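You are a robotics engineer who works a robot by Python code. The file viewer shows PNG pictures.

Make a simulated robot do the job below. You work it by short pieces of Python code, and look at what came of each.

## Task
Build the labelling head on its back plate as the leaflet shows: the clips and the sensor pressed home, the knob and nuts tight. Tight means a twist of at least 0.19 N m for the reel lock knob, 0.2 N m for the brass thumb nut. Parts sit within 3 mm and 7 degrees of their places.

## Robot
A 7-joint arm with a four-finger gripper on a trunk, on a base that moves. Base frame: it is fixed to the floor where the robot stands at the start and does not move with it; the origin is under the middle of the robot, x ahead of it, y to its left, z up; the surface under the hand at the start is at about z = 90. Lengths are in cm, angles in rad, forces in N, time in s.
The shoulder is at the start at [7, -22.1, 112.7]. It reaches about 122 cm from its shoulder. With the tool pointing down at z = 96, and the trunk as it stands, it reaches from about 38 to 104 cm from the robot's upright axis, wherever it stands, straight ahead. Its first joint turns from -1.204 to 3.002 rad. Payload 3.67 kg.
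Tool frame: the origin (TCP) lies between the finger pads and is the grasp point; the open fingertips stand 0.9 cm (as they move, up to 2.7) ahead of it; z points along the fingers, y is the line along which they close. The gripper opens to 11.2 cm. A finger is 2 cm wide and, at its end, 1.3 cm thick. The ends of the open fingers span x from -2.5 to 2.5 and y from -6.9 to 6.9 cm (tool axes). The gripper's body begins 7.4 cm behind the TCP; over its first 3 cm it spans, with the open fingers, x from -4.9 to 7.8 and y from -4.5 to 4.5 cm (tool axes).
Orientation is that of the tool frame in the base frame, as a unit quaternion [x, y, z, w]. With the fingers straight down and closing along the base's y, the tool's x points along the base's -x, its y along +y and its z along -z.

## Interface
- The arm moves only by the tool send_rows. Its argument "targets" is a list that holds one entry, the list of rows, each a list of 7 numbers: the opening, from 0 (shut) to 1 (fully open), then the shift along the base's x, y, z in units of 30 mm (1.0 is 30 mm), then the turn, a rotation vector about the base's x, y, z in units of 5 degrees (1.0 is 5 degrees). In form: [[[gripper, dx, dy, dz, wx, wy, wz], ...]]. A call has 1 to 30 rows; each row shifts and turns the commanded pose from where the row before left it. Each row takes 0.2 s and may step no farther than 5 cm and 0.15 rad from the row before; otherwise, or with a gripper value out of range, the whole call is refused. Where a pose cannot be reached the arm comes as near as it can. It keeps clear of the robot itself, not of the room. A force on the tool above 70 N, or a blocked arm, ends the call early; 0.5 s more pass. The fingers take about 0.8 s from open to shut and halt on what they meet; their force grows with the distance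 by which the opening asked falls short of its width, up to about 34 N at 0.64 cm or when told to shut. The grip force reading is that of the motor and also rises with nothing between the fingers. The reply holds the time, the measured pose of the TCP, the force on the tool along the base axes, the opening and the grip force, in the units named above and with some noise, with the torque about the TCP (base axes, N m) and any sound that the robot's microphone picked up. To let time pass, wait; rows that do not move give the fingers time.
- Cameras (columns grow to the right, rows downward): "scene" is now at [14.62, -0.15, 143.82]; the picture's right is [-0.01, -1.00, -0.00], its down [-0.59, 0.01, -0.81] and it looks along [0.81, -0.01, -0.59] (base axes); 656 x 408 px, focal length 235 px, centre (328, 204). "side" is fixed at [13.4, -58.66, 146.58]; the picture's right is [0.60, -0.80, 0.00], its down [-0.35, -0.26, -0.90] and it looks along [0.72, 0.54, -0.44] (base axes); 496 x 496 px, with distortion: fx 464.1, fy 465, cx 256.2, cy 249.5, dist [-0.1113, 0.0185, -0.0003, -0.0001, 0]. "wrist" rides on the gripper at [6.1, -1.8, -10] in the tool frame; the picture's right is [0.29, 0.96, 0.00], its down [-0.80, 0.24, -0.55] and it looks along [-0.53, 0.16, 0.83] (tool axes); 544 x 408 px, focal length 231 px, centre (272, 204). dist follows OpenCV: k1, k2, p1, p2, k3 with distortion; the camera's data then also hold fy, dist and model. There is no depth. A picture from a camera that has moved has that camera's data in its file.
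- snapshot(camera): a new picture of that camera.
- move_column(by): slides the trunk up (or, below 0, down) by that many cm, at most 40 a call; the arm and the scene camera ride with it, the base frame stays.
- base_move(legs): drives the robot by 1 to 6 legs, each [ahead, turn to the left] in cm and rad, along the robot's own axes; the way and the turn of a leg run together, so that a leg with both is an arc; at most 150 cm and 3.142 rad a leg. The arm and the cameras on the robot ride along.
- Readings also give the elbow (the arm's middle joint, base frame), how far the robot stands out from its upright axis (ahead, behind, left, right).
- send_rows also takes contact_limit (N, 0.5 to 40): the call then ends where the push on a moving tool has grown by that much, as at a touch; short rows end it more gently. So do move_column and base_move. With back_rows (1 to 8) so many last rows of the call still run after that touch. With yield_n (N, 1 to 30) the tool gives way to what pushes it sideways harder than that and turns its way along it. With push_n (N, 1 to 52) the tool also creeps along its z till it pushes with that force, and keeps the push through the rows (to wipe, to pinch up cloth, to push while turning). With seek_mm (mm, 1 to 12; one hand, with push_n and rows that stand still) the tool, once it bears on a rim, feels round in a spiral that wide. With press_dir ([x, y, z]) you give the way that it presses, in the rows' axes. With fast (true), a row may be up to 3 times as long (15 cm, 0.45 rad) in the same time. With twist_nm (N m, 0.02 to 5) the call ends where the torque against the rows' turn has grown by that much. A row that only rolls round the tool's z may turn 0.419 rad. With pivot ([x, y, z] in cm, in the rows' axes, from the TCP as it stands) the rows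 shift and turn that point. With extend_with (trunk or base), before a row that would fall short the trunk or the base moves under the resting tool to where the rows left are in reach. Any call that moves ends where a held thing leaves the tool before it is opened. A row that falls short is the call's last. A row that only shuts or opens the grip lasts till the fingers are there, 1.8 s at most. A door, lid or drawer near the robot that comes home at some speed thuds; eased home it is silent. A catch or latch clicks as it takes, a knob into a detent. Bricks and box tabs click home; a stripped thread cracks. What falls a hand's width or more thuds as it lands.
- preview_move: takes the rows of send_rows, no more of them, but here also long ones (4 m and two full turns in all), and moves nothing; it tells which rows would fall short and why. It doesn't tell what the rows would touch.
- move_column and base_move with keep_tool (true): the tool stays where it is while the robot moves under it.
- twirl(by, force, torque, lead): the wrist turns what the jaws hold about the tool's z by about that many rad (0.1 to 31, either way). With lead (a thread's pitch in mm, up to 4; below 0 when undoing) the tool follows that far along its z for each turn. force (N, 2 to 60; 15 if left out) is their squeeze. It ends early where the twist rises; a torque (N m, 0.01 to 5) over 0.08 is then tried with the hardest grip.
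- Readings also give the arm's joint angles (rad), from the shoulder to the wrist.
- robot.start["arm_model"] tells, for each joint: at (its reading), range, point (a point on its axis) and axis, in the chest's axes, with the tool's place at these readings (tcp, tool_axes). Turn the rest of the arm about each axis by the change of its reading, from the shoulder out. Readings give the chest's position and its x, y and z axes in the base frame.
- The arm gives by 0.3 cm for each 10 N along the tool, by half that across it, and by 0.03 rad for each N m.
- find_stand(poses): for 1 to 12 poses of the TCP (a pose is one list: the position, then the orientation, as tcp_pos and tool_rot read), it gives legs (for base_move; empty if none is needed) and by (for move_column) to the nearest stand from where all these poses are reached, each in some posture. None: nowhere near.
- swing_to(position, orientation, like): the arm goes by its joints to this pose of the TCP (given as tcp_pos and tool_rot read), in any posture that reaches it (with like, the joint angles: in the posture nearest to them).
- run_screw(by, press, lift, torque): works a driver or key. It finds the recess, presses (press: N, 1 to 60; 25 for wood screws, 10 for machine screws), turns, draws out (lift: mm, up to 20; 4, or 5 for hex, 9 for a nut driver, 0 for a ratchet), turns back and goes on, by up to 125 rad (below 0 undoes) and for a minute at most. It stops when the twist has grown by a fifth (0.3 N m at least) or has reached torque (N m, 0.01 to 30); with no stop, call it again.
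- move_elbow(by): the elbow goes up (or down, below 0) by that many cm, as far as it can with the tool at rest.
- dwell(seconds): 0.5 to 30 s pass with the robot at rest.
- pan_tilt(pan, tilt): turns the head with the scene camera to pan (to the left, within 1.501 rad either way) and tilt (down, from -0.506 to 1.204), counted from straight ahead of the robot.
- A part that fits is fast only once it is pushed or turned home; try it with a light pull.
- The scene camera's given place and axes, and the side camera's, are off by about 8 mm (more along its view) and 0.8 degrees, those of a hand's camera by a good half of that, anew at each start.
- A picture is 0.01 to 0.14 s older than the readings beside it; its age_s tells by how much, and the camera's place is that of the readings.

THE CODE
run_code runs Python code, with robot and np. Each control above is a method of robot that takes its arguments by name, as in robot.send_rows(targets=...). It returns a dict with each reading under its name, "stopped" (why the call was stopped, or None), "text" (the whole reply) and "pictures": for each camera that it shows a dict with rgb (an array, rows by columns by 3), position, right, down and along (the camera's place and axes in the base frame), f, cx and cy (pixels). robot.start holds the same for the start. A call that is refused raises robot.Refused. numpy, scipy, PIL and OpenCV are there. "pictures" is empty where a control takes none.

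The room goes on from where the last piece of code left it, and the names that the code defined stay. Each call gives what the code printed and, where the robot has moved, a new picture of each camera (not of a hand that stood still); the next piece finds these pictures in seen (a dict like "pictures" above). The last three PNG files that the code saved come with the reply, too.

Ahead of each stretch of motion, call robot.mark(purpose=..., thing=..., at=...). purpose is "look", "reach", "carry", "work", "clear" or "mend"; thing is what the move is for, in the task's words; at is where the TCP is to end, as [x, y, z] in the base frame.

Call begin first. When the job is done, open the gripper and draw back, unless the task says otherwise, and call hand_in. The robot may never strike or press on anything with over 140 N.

Request:
begin()

```text
The code runs in /workdir/runs/start0.
clock: 0.0
tcp_pos: [58.28, -44.61, 125.31]
tool_rot: [0.0, 1.0, 0.0, 0.001]
ft_force: [1.1, 0.7, 0.3]
torque: [-0.01, -0.03, -0.01]
width: 11.2
grasp_force: 0.1
joint angles: [2.96, -0.061, -0.517, 1.854, 0.155, -1.162, -0.564]
elbow: [19.29, -20.66, 163.02]
trunk travel left (down, up): [-57.5, 26.5]
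robot x, y, heading: [0.21, 0.14, 0.0]
stands out: [64.7, 28.0, 30.0, 52.5]
chest position: [-0.03, 0.06, 112.71]
chest axes: [[1.0, 0.0, -0.0001], [0.0, 1.0, 0.0003], [0.0001, -0.0003, 1.0]]
head pan, tilt: [-0.01, 0.627]
at 0 s; pictures: scene, wrist, side
```

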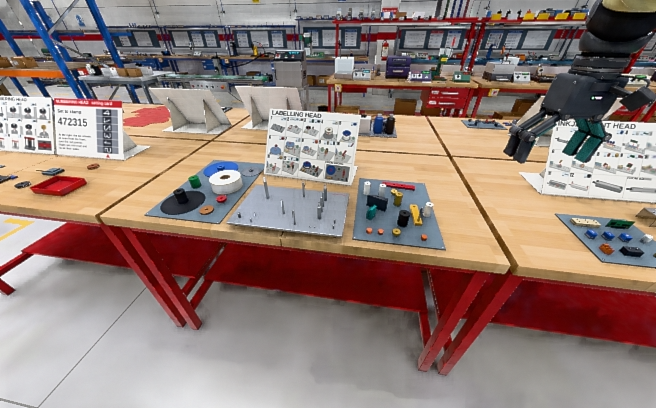

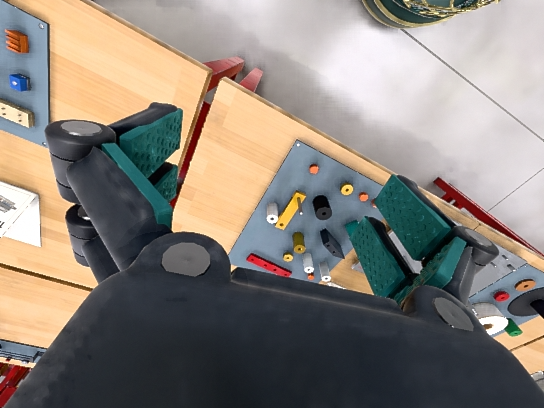

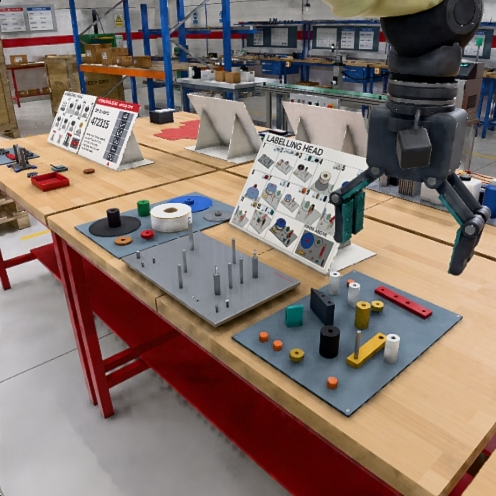

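```python
from PIL import Image
import cv2, json
print(robot.start.keys())
print(robot.start['arm_model'])
for k,v in robot.start['pictures'].items():
    print(k,{a:b for a,b in v.items() if a!='rgb'})
def crop(p,box,s,name):
    im=Image.fromarray(p['rgb'] if isinstance(p,dict) else p).crop(box)
    im=im.resize((int(im.width*s),int(im.height*s)),Image.LANCZOS); im.save(name)
P0=robot.start['pictures']
crop(P0['scene'],(255,100,375,195),10,'a.png')
crop(P0['scene'],(135,150,455,260),5,'b.png')
crop(P0['side'],(220,120,380,280),7,'c.png')
```

```text
dict_keys(['stopped', 'text', 'clock', 'tcp_pos', 'tool_rot', 'ft_force', 'torque', 'width', 'grasp_force', 'joint angles', 'elbow', 'trunk travel left (down, up)', 'robot x, y, heading', 'stands out', 'chest position', 'chest axes', 'head pan, tilt', 'pictures', 'arm_model'])
{'at': [2.96008, -0.06178, -0.51697, 1.85441, 0.15533, -1.16291, -0.56426], 'range': [[-1.15192, 2.96706], [-0.40143, 2.56563], [-2.56563, 2.56563], [0.03491, 2.51327], [-2.86234, 2.86234], [-2.00713, 2.00713], [-3.00197, 3.00197]], 'point': [[6.99, -13.58, 0.01], [6.99, -22.11, 0.02], [9.8, -21.14, 15.33], [19.5, -20.69, 50.6], [32.93, -28.52, 47.83], [58.25, -44.55, 34.89], [58.25, -44.55, 29.39]], 'axis': [[0.0, -1.0, 0.0003], [0.9836, -0.0001, -0.1805], [0.1801, 0.062, 0.9817], [0.4765, 0.8676, -0.1422], [0.7757, -0.4911, -0.3963], [-0.5348, -0.845, 0.0002], [0.0001, -0.0004, -1.0]], 'slides': [False, False, False, False, False, False, False], 'tcp': [58.25, -44.56, 12.74], 'tool_axes': [[-1.0, 0.0, -0.0001], [0.0, 1.0, -0.0004], [0.0001, -0.0004, -1.0]]}
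scene {'position': array([ 14.62,  -0.15, 143.82]), 'right': array([-1.040e-02, -9.999e-01, -3.000e-04]), 'down': array([-0.587 ,  0.0064, -0.8096]), 'along': array([ 0.8096, -0.0082, -0.587 ]), 'f': 234.6, 'cx': 328.0, 'cy': 204.0, 'age_s': 0.041}
wrist {'position': array([ 52.22, -46.36, 135.16]), 'right': array([-2.884e-01,  9.575e-01,  3.000e-04]), 'down': array([0.7973, 0.24  , 0.5539]), 'along': array([ 0.5303,  0.16  , -0.8325]), 'f': 231.2, 'cx': 272.0, 'cy': 204.0, 'age_s': 0.018}
side {'position': array([ 13.4 , -58.66, 146.58]), 'right': array([ 0.5996, -0.8003,  0.    ]), 'down': array([-0.3512, -0.2631, -0.8986]), 'along': array([ 0.7191,  0.5388, -0.4388]), 'f': 464.1, 'cx': 256.2, 'cy': 249.5, 'fy': 465.0, 'dist': array([-1.113e-01,  1.850e-02, -3.000e-04, -1.000e-04,  0.000e+00]), 'model': 'radial', 'age_s': 0.061}
at 0 s; pictures: a.png, b.png, c.png
```

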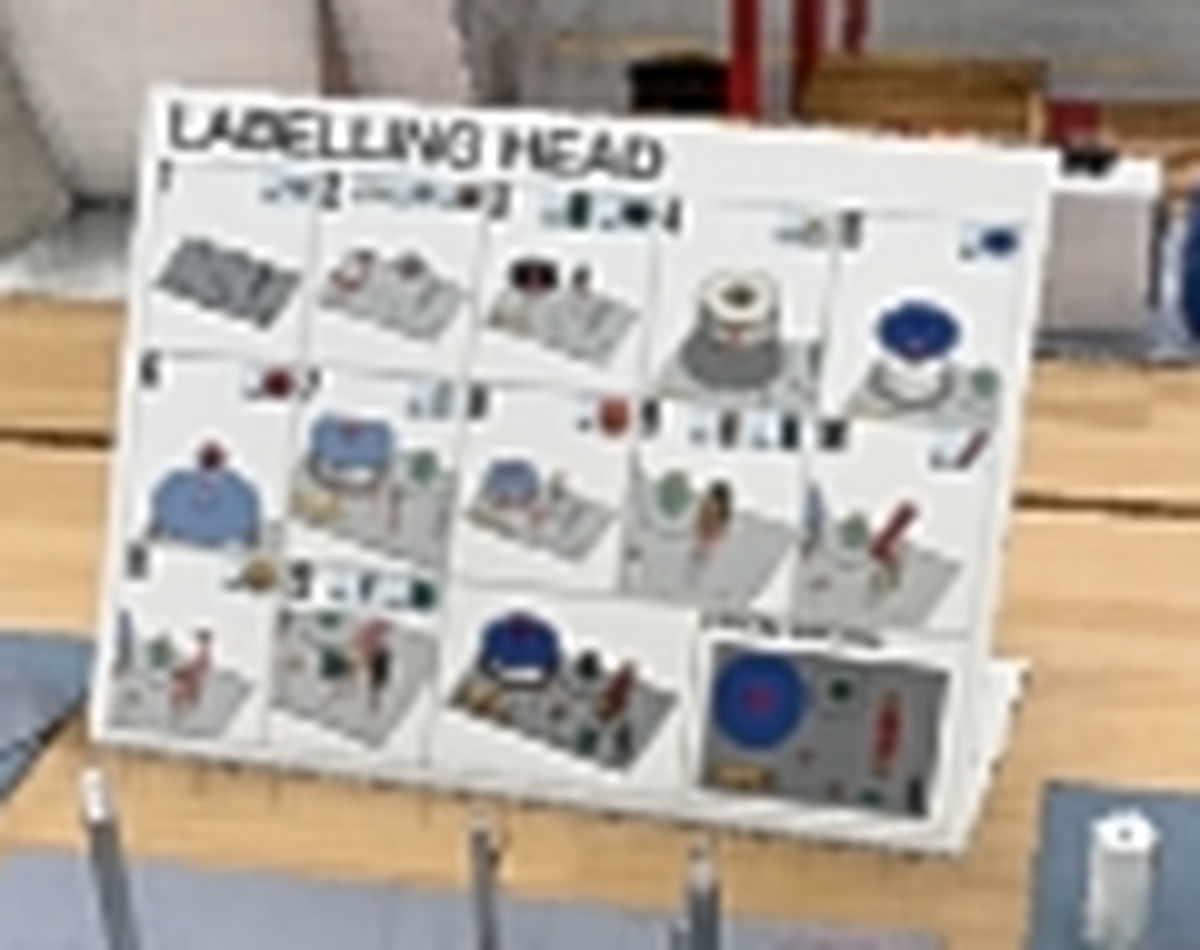

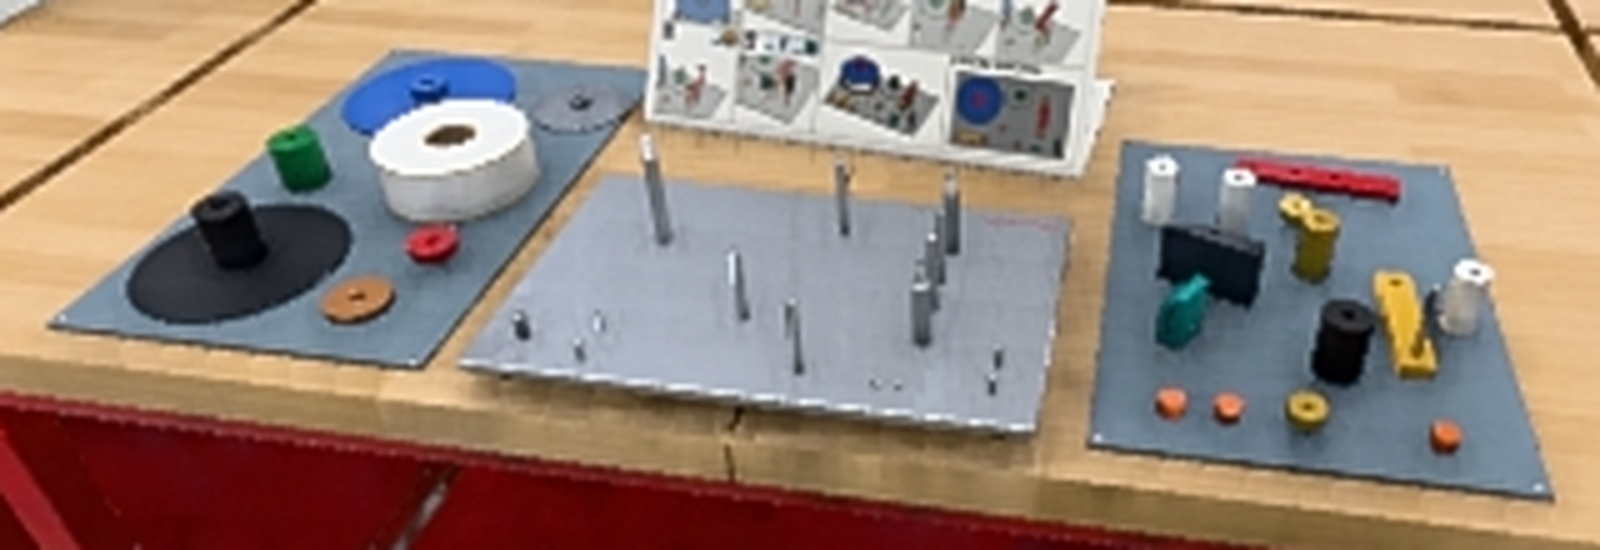

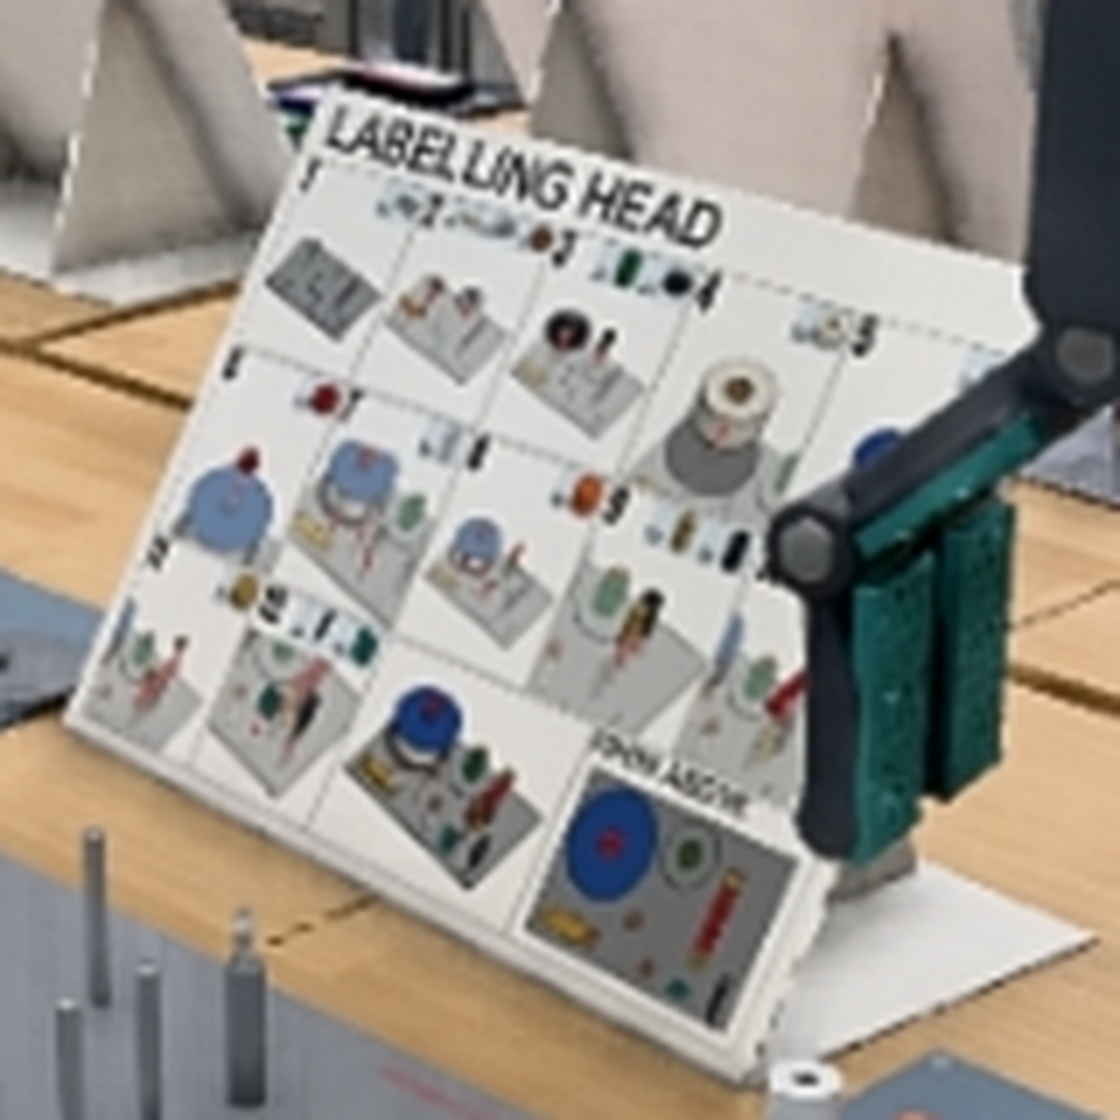

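```python
from scipy.spatial.transform import Rotation as Rot
def ray(p,u,v):
    if 'dist' in p:
        K=np.array([[p['f'],0,p['cx']],[0,p['fy'],p['cy']],[0,0,1]])
        x,y=cv2.undistortPoints(np.array([[[u,v]]],float),K,np.array(p['dist']))[0,0]
    else:
        x=(u-p['cx'])/p['f']; y=(v-p['cy'])/p['f']
    d=p['along']+x*p['right']+y*p['down']
    return d/np.linalg.norm(d)
def hit(p,u,v,z):
    d=ray(p,u,v); return p['position']+d*(z-p['position'][2])/d[2]
def proj(p,X):
    X=np.atleast_2d(X)-p['position']
    x=X@p['right']/(X@p['along']); y=X@p['down']/(X@p['along'])
    if 'dist' in p:
        k1,k2,p1,p2,k3=p['dist']; r2=x*x+y*y; k=1+k1*r2+k2*r2**2+k3*r2**3
        x,y=x*k+2*p1*x*y+p2*(r2+2*x*x), y*k+p1*(r2+2*y*y)+2*p2*x*y
        return np.c_[p['cx']+p['f']*x,p['cy']+p['fy']*y]
    return np.c_[p['cx']+p['f']*x,p['cy']+p['f']*y]
def tri(obs):
    A=np.zeros((3,3));b=np.zeros(3)
    for p,u,v in obs:
        d=ray(p,u,v);M=np.eye(3)-np.outer(d,d);A+=M;b+=M@p['position']
    X=np.linalg.solve(A,b)
    return X,[np.round(proj(p,X)[0]-[u,v],1) for p,u,v in obs]
np.set_printoptions(precision=2,suppress=True,linewidth=150)
crop(P0['side'],(225,260,475,420),6,'a.png')
crop(P0['side'],(65,180,315,335),6,'b.png')
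crop(P0['wrist'],(220,130,400,300),7,'c.png')
S=P0['scene'];D=P0['side'];W=P0['wrist']
for n,a,b in [('plate FR',(341.5,236),(216,326)),('plate FL',(227,222.5),(121,259)),('plate BR',(349,193.5),(300,282)),('matR FR',(445.5,249.5),(348,416)),('matR FL',(353,238.5),(232,337)),('matR BR',(425,183),(463,317)),('leaf TL',(270,109),(267,132)),('leaf BL',(264,174),(229,223)),('leaf BR',(351,185),(327,275))]:
    print(n,tri([(S,*a),(D,*b)]))
```

```text
plate FR (array([70.82, -5.12, 90.63]), [array([-0. , -1.3]), array([-0.9,  1.9])])
plate FL (array([78.05, 34.61, 90.71]), [array([ 0. , -1.4]), array([-0.8,  1.7])])
plate BR (array([95.9 , -9.65, 90.84]), [array([-0. , -1.3]), array([-0.7,  2.1])])
matR FR (array([ 66.06, -37.7 ,  89.12]), [array([-0.2, -1.6]), array([-1.2,  2.9])])
matR FL (array([71.14, -9.  , 89.28]), [array([-0.1, -1.6]), array([-1.1,  2.4])])
matR BR (array([106.73, -45.35,  89.16]), [array([-0. , -1.2]), array([-0.7,  2.3])])
leaf TL (array([132.36,  26.34, 115.48]), [array([-0.2, -1.6]), array([-0.3,  2.2])])
leaf BL (array([117.33,  30.29,  88.62]), [array([-0.1, -1.3]), array([-0.6,  2. ])])
leaf BR (array([106.  , -11.5 ,  88.81]), [array([-0. , -1.2]), array([-0.7,  2.1])])
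at 0 s; pictures: a.png, b.png, c.png
```

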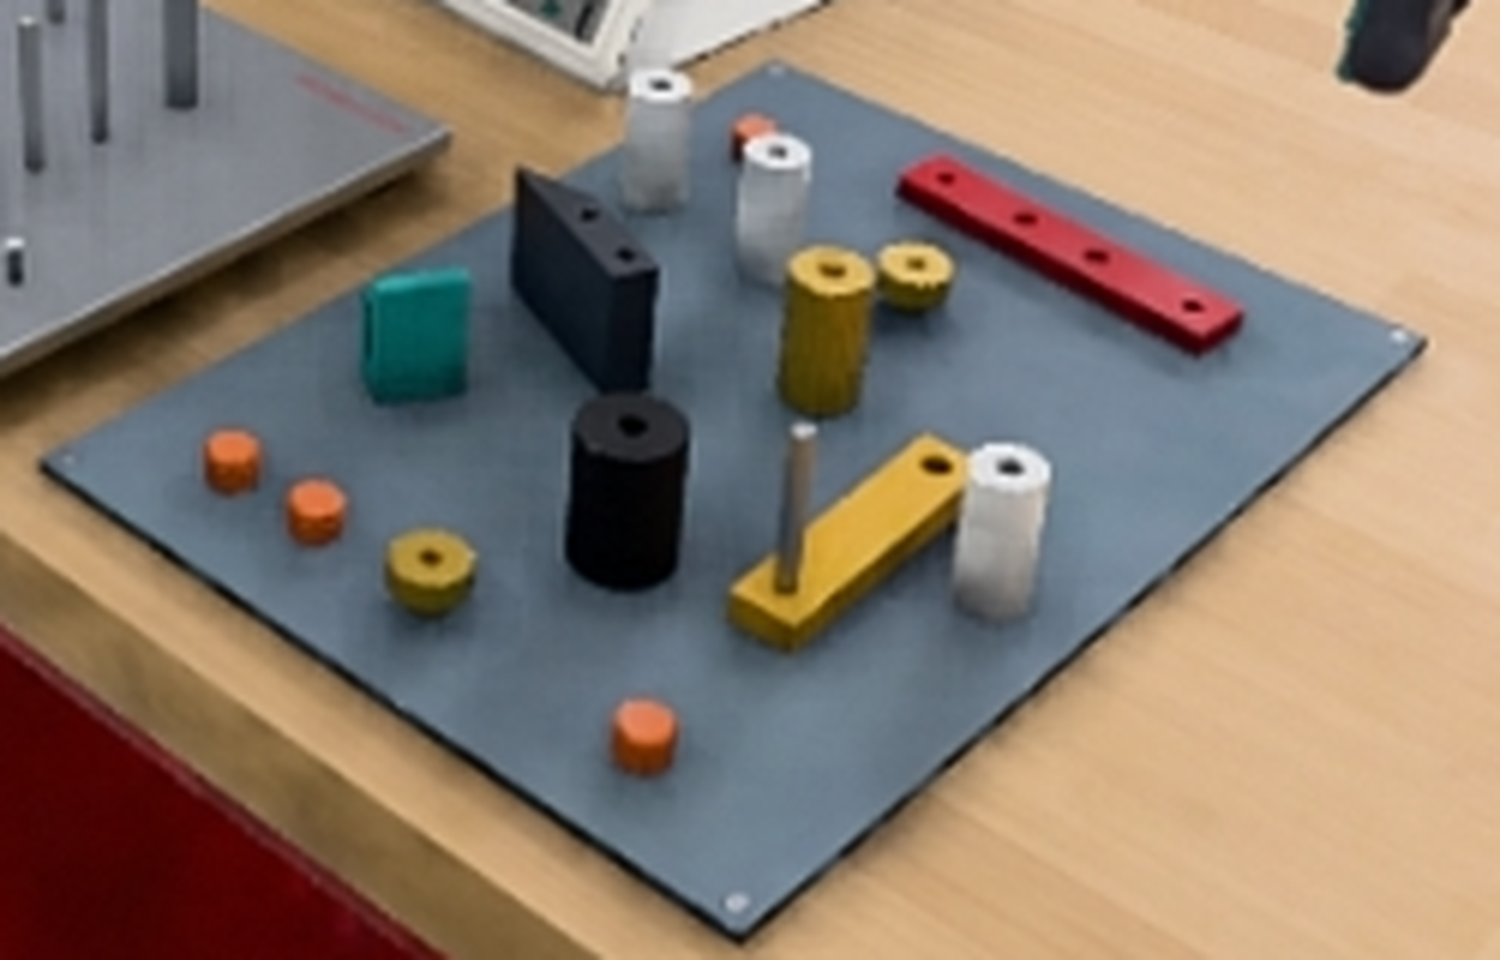

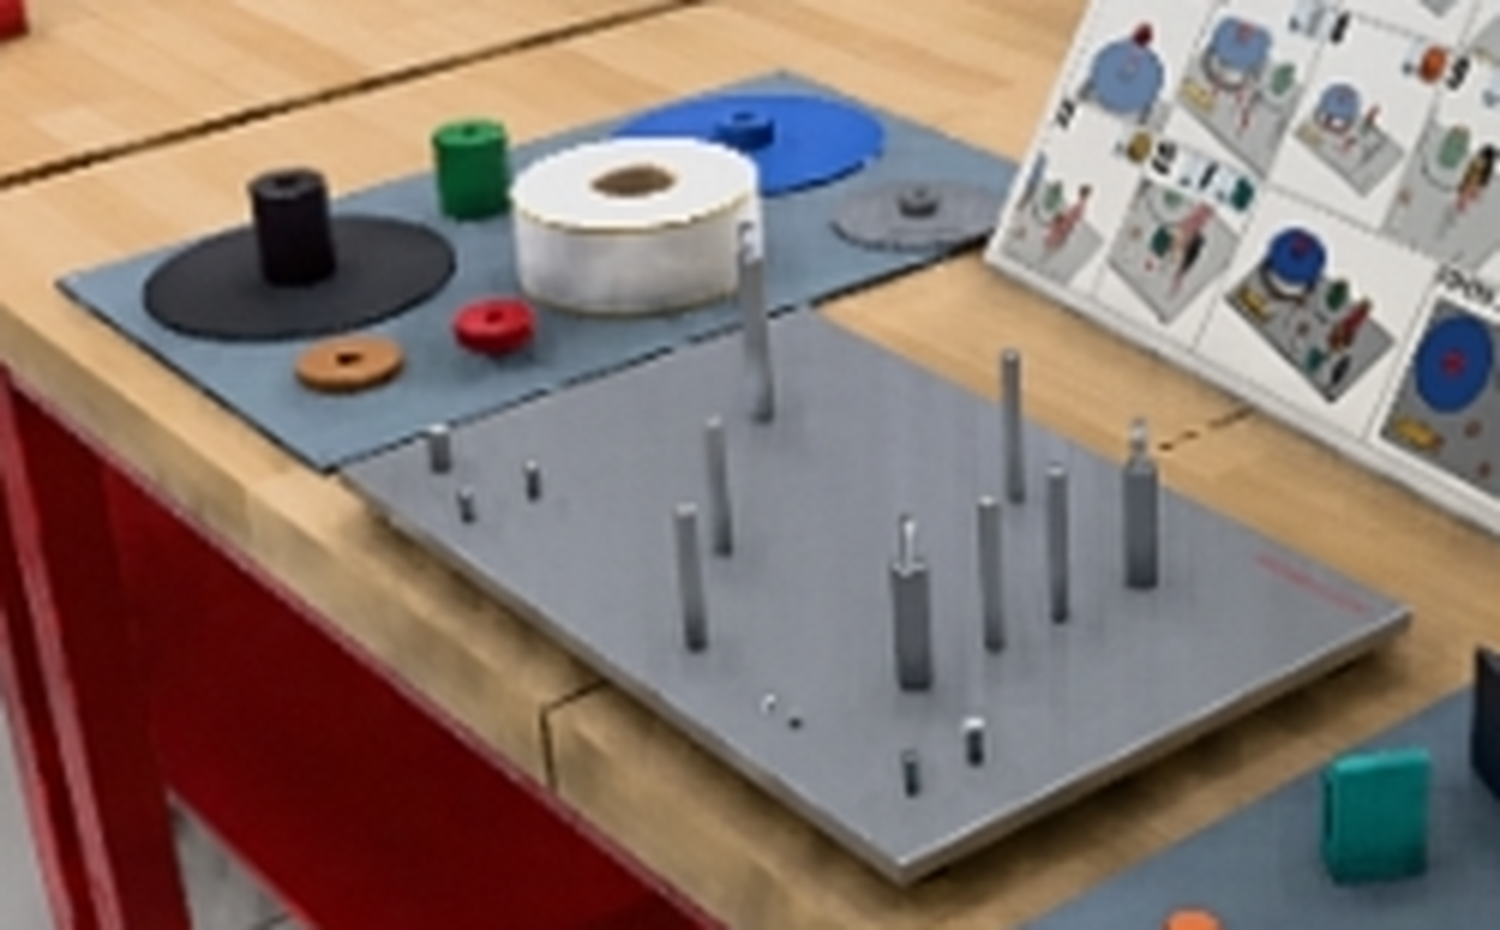

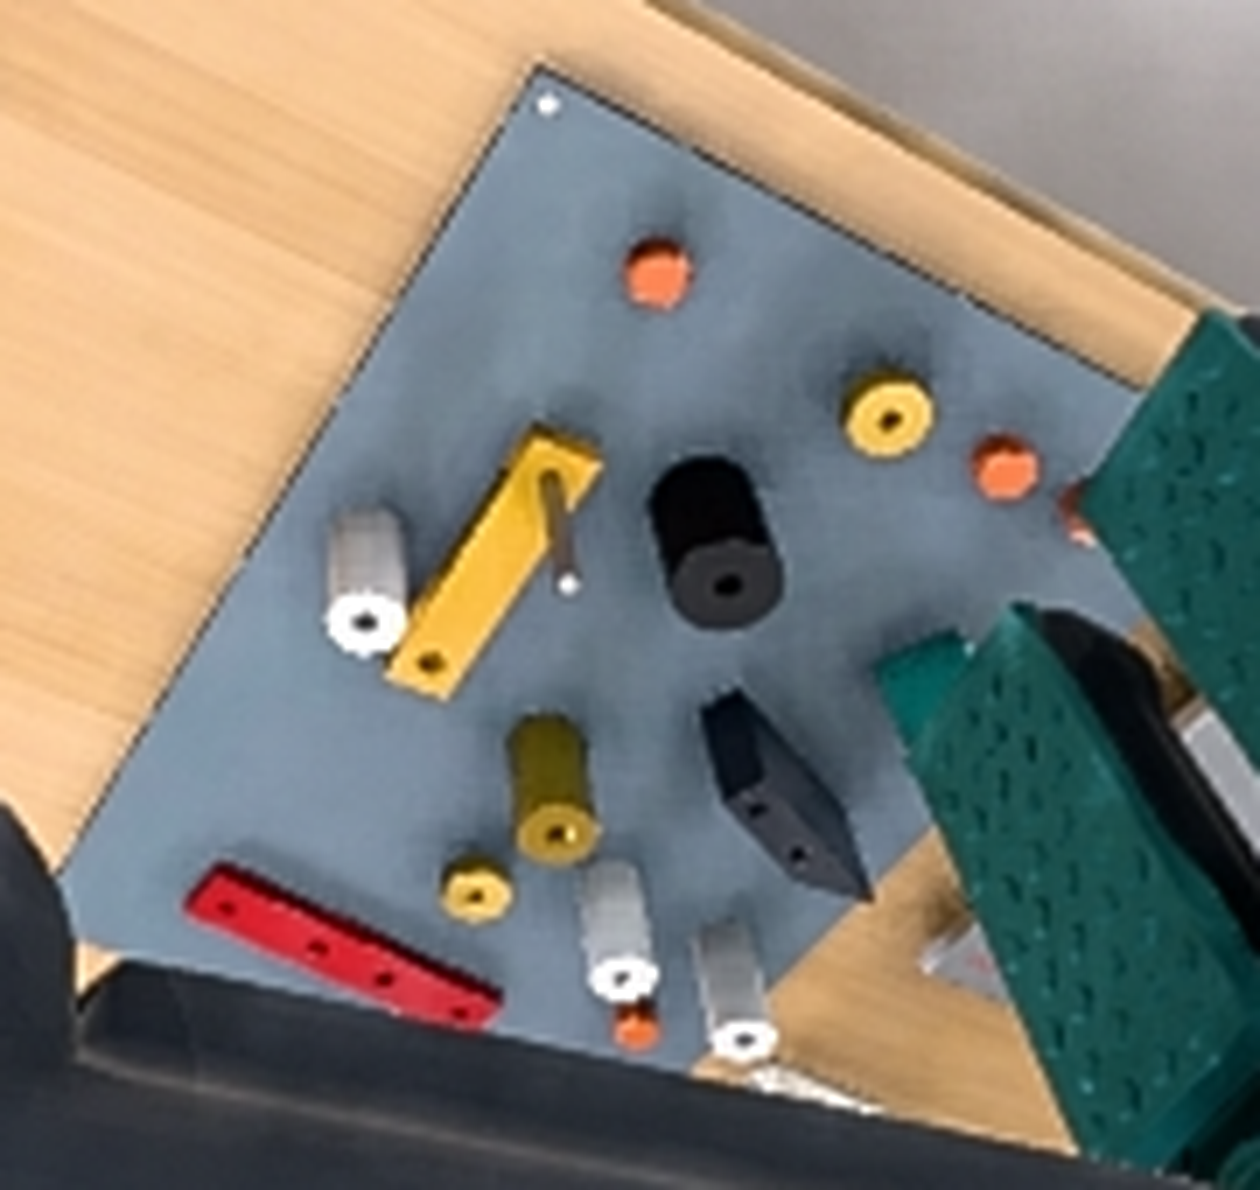

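```python
import pickle,os
LOG=[]
def snap(cam,n=6,tag=''):
    ims=[];ps=[];rs=[]
    for i in range(n):
        r=robot.snapshot(camera=cam); p=r['pictures'][cam]; ims.append(p['rgb'].astype(np.float32)); ps.append(p); rs.append(r)
    q=dict(ps[-1]); q['rgb']=np.clip(np.mean(ims,0)+.5,0,255).astype(np.uint8)
    for k in ['position','right','down','along']: q[k]=np.mean([p[k] for p in ps],0)
    q['cam']=cam;q['tag']=tag
    if 'tcp_pos' in rs[-1]:
        q['tcp']=np.mean([r['tcp_pos'] for r in rs],0); q['quat']=Rot.from_quat([r['tool_rot'] for r in rs]).mean().as_quat()
        q['width']=rs[-1].get('width')
    q['raw']=ims[0].astype(np.uint8)
    q['pos_all']=np.array([p['position'] for p in ps])
    LOG.append(q); q['id']=len(LOG)-1
    return q
r=robot.snapshot(camera='side'); print(r.keys()); print(r['text'])
S0=snap('scene',8,'start');D0=snap('side',8,'start');W0=snap('wrist',8,'start')
print(W0['pos_all'])
def sb(u,v): return (135+u/5-.5,150+v/5-.5)
def da(u,v): return (225+u/6-.5,260+v/6-.5)
def db(u,v): return (65+u/6-.5,180+v/6-.5)
for n,a,b in [('black hub',sb(220,203),db(288,182)),('green',sb(292,137),db(470,130)),('roll',sb(450,135),db(634,181)),('blue hub',sb(428,83),db(745,118)),('grey hub',sb(580,98),db(918,193)),('knob',sb(433,240),db(494,317)),('washer',sb(358,297),db(348,358)),('reel shaft',sb(647,140),db(748,225)),('rewind',sb(841,160),db(1012,352)),('dancer pivot',sb(520,314),db(438,428)),('roll L',sb(369,152),db(512,190)),
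  ('dancer hole',sb(1392,281),da(937,465)),('black roller',sb(1347,314),da(631,425)),('clipR',sb(1445,431),da(645,718)),('bridgeR',sb(1385,183),da(1192,305))]:
    print(n,tri([(S,*a),(D,*b)]))
q=[0,1,0,0]
poses=[[x,y,z]+q for x,y,z in [(70,-30,93),(103,-33,93),(88,56,96),(116,50,93),(116,50,110),(75,-15,93),(92,25,112)]]
print(robot.find_stand(poses=poses)['text'])
```

```text
dict_keys(['stopped', 'text', 'taken', 'pictures'])
taken
[[ 52.22 -46.36 135.16]
 [ 52.22 -46.36 135.16]
 [ 52.22 -46.36 135.16]
 [ 52.22 -46.36 135.16]
 [ 52.22 -46.36 135.16]
 [ 52.22 -46.36 135.16]
 [ 52.22 -46.36 135.16]
 [ 52.22 -46.36 135.16]]
black hub (array([94.04, 58.33, 94.12]), [array([-0.1, -1.2]), array([-0.5,  1.5])])
green (array([106.7 ,  58.77,  93.05]), [array([-0.1, -1.3]), array([-0.5,  1.6])])
roll (array([105.48,  44.21,  93.79]), [array([-0.1, -1.2]), array([-0.5,  1.6])])
blue hub (array([122.76,  53.33,  90.22]), [array([-0.1, -1.2]), array([-0.4,  1.6])])
grey hub (array([119.85,  37.28,  90.05]), [array([-0.1, -1.4]), array([-0.5,  1.9])])
knob (array([93.78, 42.32, 90.68]), [array([-0. , -1.3]), array([-0.6,  1.7])])
washer (array([87.52, 46.08, 89.71]), [array([ 0. , -1.5]), array([-0.7,  1.8])])
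reel shaft (array([ 93.17,  23.39, 100.23]), [array([-0.1, -1.6]), array([-0.7,  2.2])])
rewind (array([93.69,  8.86, 97.99]), [array([-0. , -1.4]), array([-0.6,  2.1])])
dancer pivot (array([80.93, 30.94, 93.01]), [array([ 0. , -1.5]), array([-0.8,  1.9])])
roll L (array([102.4 ,  50.12,  93.37]), [array([ 0. , -0.1]), array([-0.1,  0.2])])
dancer hole (array([ 87.8 , -33.79,  90.29]), [array([-0. , -1.3]), array([-0.8,  2.3])])
black roller (array([ 78.46, -26.95,  94.43]), [array([-0.1, -1.5]), array([-1. ,  2.6])])
clipR (array([ 70.77, -32.  ,  90.65]), [array([-0.1, -1.6]), array([-1.1,  2.7])])
bridgeR (array([102.24, -37.58,  90.33]), [array([-0. , -1.2]), array([-0.7,  2.3])])
legs: [[0.0, 0.785], [53.03, 0.0], [0.0, -0.785]]
by: 0.0
at 0 s; pictures: scene, wrist, side
```

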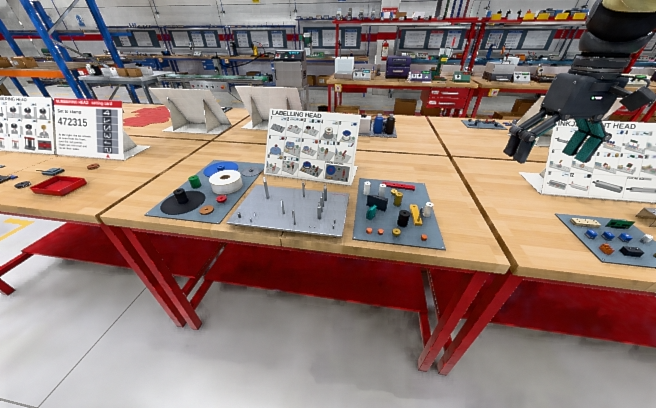

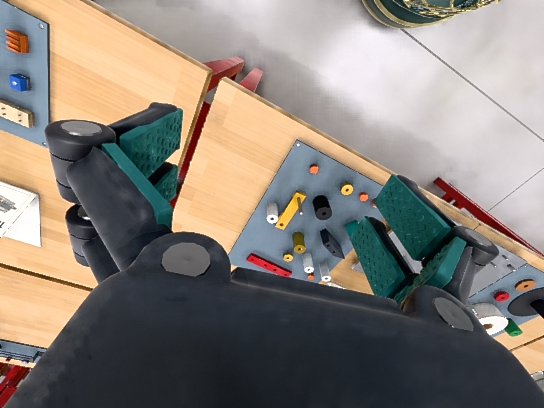

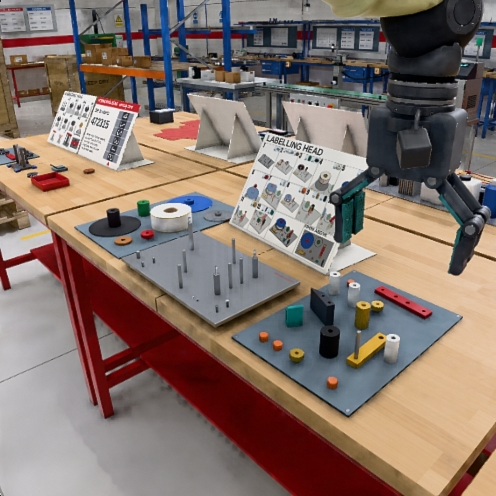

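```python
print(np.abs(W0['raw'].astype(float)-W0['rgb']).mean(),np.abs(D0['raw'].astype(float)-D0['rgb']).mean(),np.abs(S0['raw'].astype(float)-S0['rgb']).mean())
ST={'r':robot.start}
def upd(r,show=True):
    ST['r']=r
    if show: print(r['text'])
    return r
def snap(cam,n=6,tag=''):
    ims=[];ps=[]
    for i in range(n):
        r=robot.snapshot(camera=cam); p=r['pictures'][cam]; ims.append(p['rgb'].astype(np.float32)); ps.append(p)
    q=dict(ps[-1]); q['rgb']=np.clip(np.mean(ims,0)+.5,0,255).astype(np.uint8)
    for k in ['position','right','down','along']: q[k]=np.mean([p[k] for p in ps],0)
    q['cam']=cam;q['tag']=tag
    r=ST['r']; q['tcp']=np.array(r['tcp_pos']); q['quat']=np.array(r['tool_rot']); q['width']=r['width']; q['joints']=r['joint angles']
    LOG.append(q); q['id']=len(LOG)-1
    return q
robot.mark(purpose='reach',thing='back plate and parts (stand in reach of all)',at=[88.5,-16.6,125.3])
r=upd(robot.base_move(legs=[[12,1.0],[26,0]]))
W1=snap('wrist',6,'drive'); 
r=upd(robot.base_move(legs=[[12,-1.08]]))
W2=snap('wrist',6,'stand');S2=snap('scene',6,'stand');D2=snap('side',6,'stand')
crop(W1,(0,0,544,408),2.5,'a.png')
```

```text
2.4135128316032297 0.5237030653832813 0.5222244639725809
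clock: 4.5
tcp_pos: [92.85, 52.6, 125.54]
tool_rot: [-0.482, 0.876, 0.0, 0.0]
ft_force: [-0.2, 0.4, 0.3]
torque: [0.02, 0.02, -0.01]
width: 11.2
grasp_force: 0.1
joint angles: [2.96, -0.061, -0.517, 1.854, 0.155, -1.164, -0.564]
elbow: [52.36, 32.62, 163.46]
trunk travel left (down, up): [-57.5, 26.5]
robot x, y, heading: [23.99, 27.7, 1.009]
stands out: [64.6, 28.0, 30.0, 52.4]
chest position: [24.08, 27.37, 112.68]
chest axes: [[0.5359, 0.8443, 0.001], [-0.8443, 0.5359, 0.0002], [-0.0003, -0.001, 1.0]]
head pan, tilt: [-0.01, 0.627]
clock: 7.6
tcp_pos: [88.82, -15.93, 125.48]
tool_rot: [0.035, 0.999, 0.001, 0.0]
ft_force: [-0.1, 0.4, -0.3]
torque: [0.02, 0.0, 0.01]
width: 11.2
grasp_force: 0.0
joint angles: [2.962, -0.061, -0.517, 1.855, 0.154, -1.164, -0.564]
elbow: [51.9, 10.16, 163.44]
trunk travel left (down, up): [-57.5, 26.5]
robot x, y, heading: [33.72, 32.76, -0.062]
stands out: [64.7, 28.0, 30.0, 52.4]
chest position: [33.85, 32.48, 112.65]
chest axes: [[0.9977, -0.0683, 0.0001], [0.0683, 0.9977, 0.0], [-0.0001, 0.0, 1.0]]
head pan, tilt: [-0.01, 0.627]
at 8 s; pictures: scene, wrist, side, a.png
```

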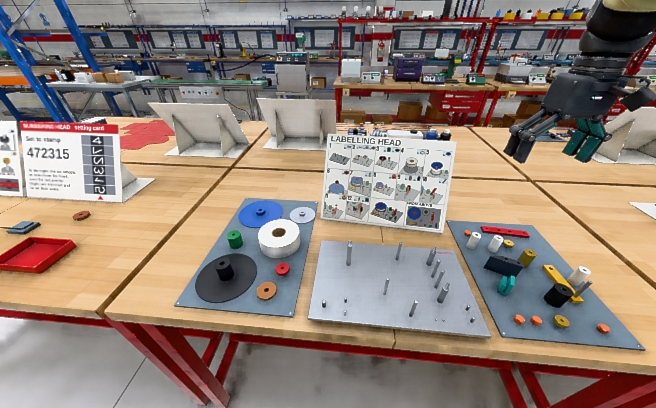

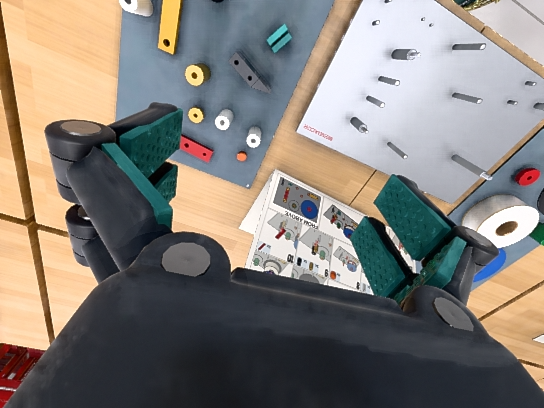

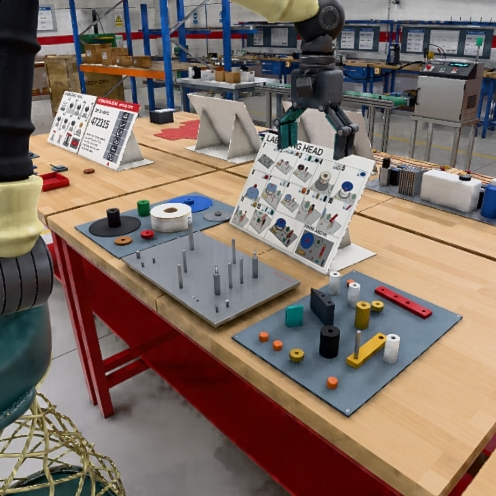

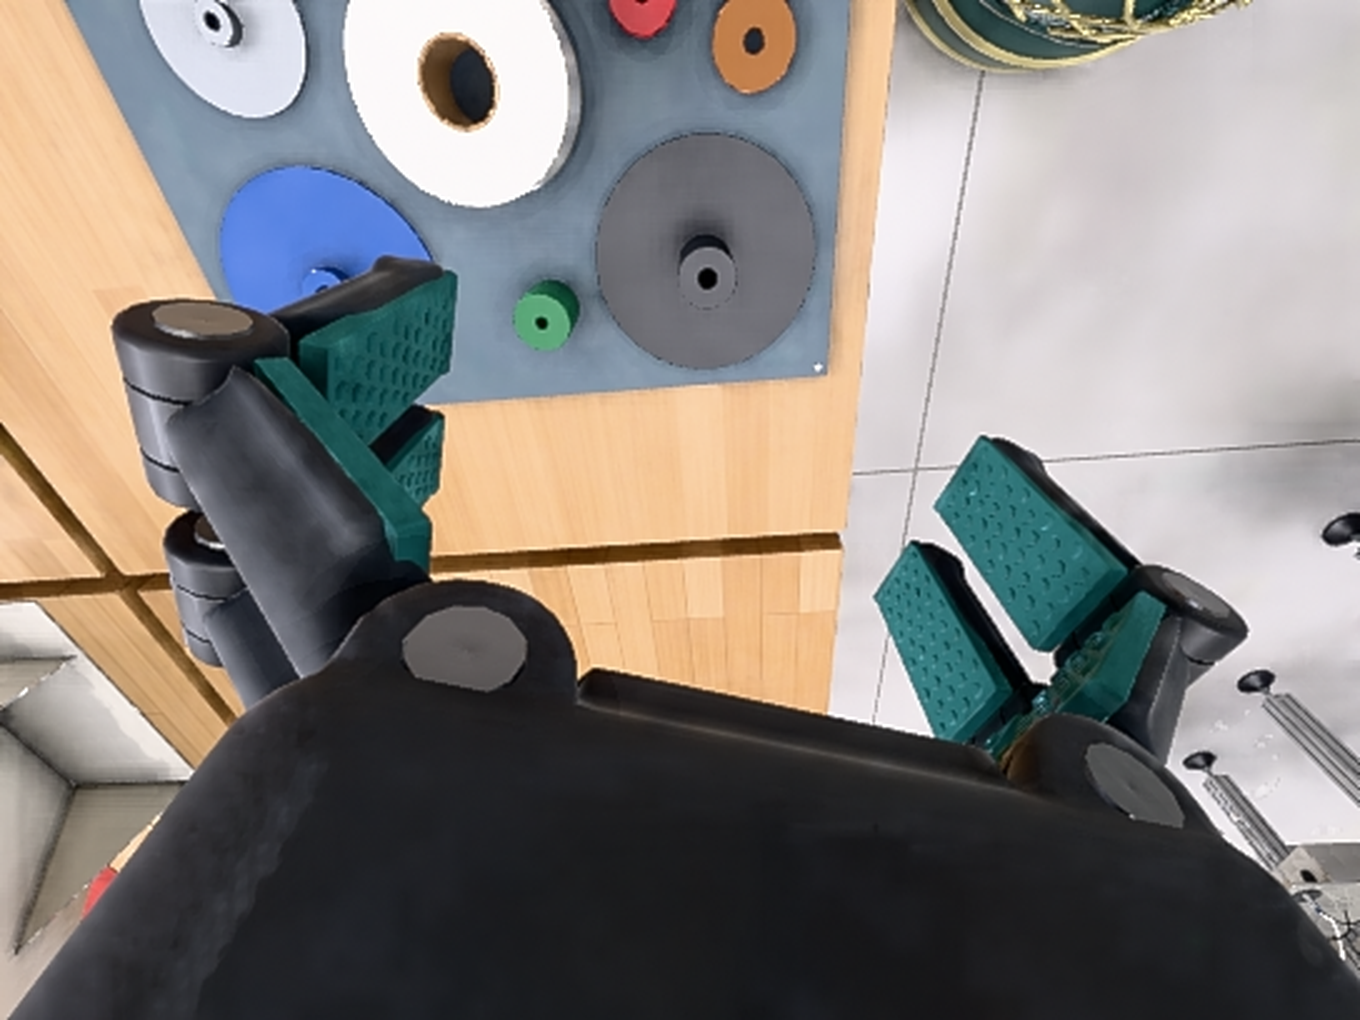

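```python
def rectify(p,quad,size,name=None):
    H=cv2.getPerspectiveTransform(np.float32(quad),np.float32([[0,0],[size[0],0],[size[0],size[1]],[0,size[1]]]))
    im=cv2.warpPerspective(p['rgb'],H,size,flags=cv2.INTER_LANCZOS4)
    if name: Image.fromarray(im).save(name)
    return im
rectify(S2,[(326,133),(456,140),(443,233),(322,219)],(1500,1100),'a.png')
rectify(D2,[(267,132),(376,161),(327,275),(229,223)],(1500,1100),'b.png')
crop(W2,(110,0,544,300),3.5,'c.png')
print(tri([(S2,326,133),(D2,267,132),(S,270,109)]),tri([(S2,456,140),(D2,376,161)]),tri([(S2,443,233),(D2,327,275)]),tri([(S2,322,219),(D2,229,223)]))
```

```text
(array([131.12,  25.74, 115.57]), [array([-0.5, -1.2]), array([-1.1,  2.8]), array([ 0.6, -1.1])]) (array([119.02, -15.96, 116.34]), [array([ 0.3, -1.5]), array([-0.6,  1.8])]) (array([104.18, -12.2 ,  89.78]), [array([ 0.3, -2.1]), array([-1.5,  2.4])]) (array([114.54,  28.22,  90.08]), [array([ 0.4, -2.1]), array([-1.4,  2. ])])
at 8 s; pictures: a.png, b.png, c.png
```

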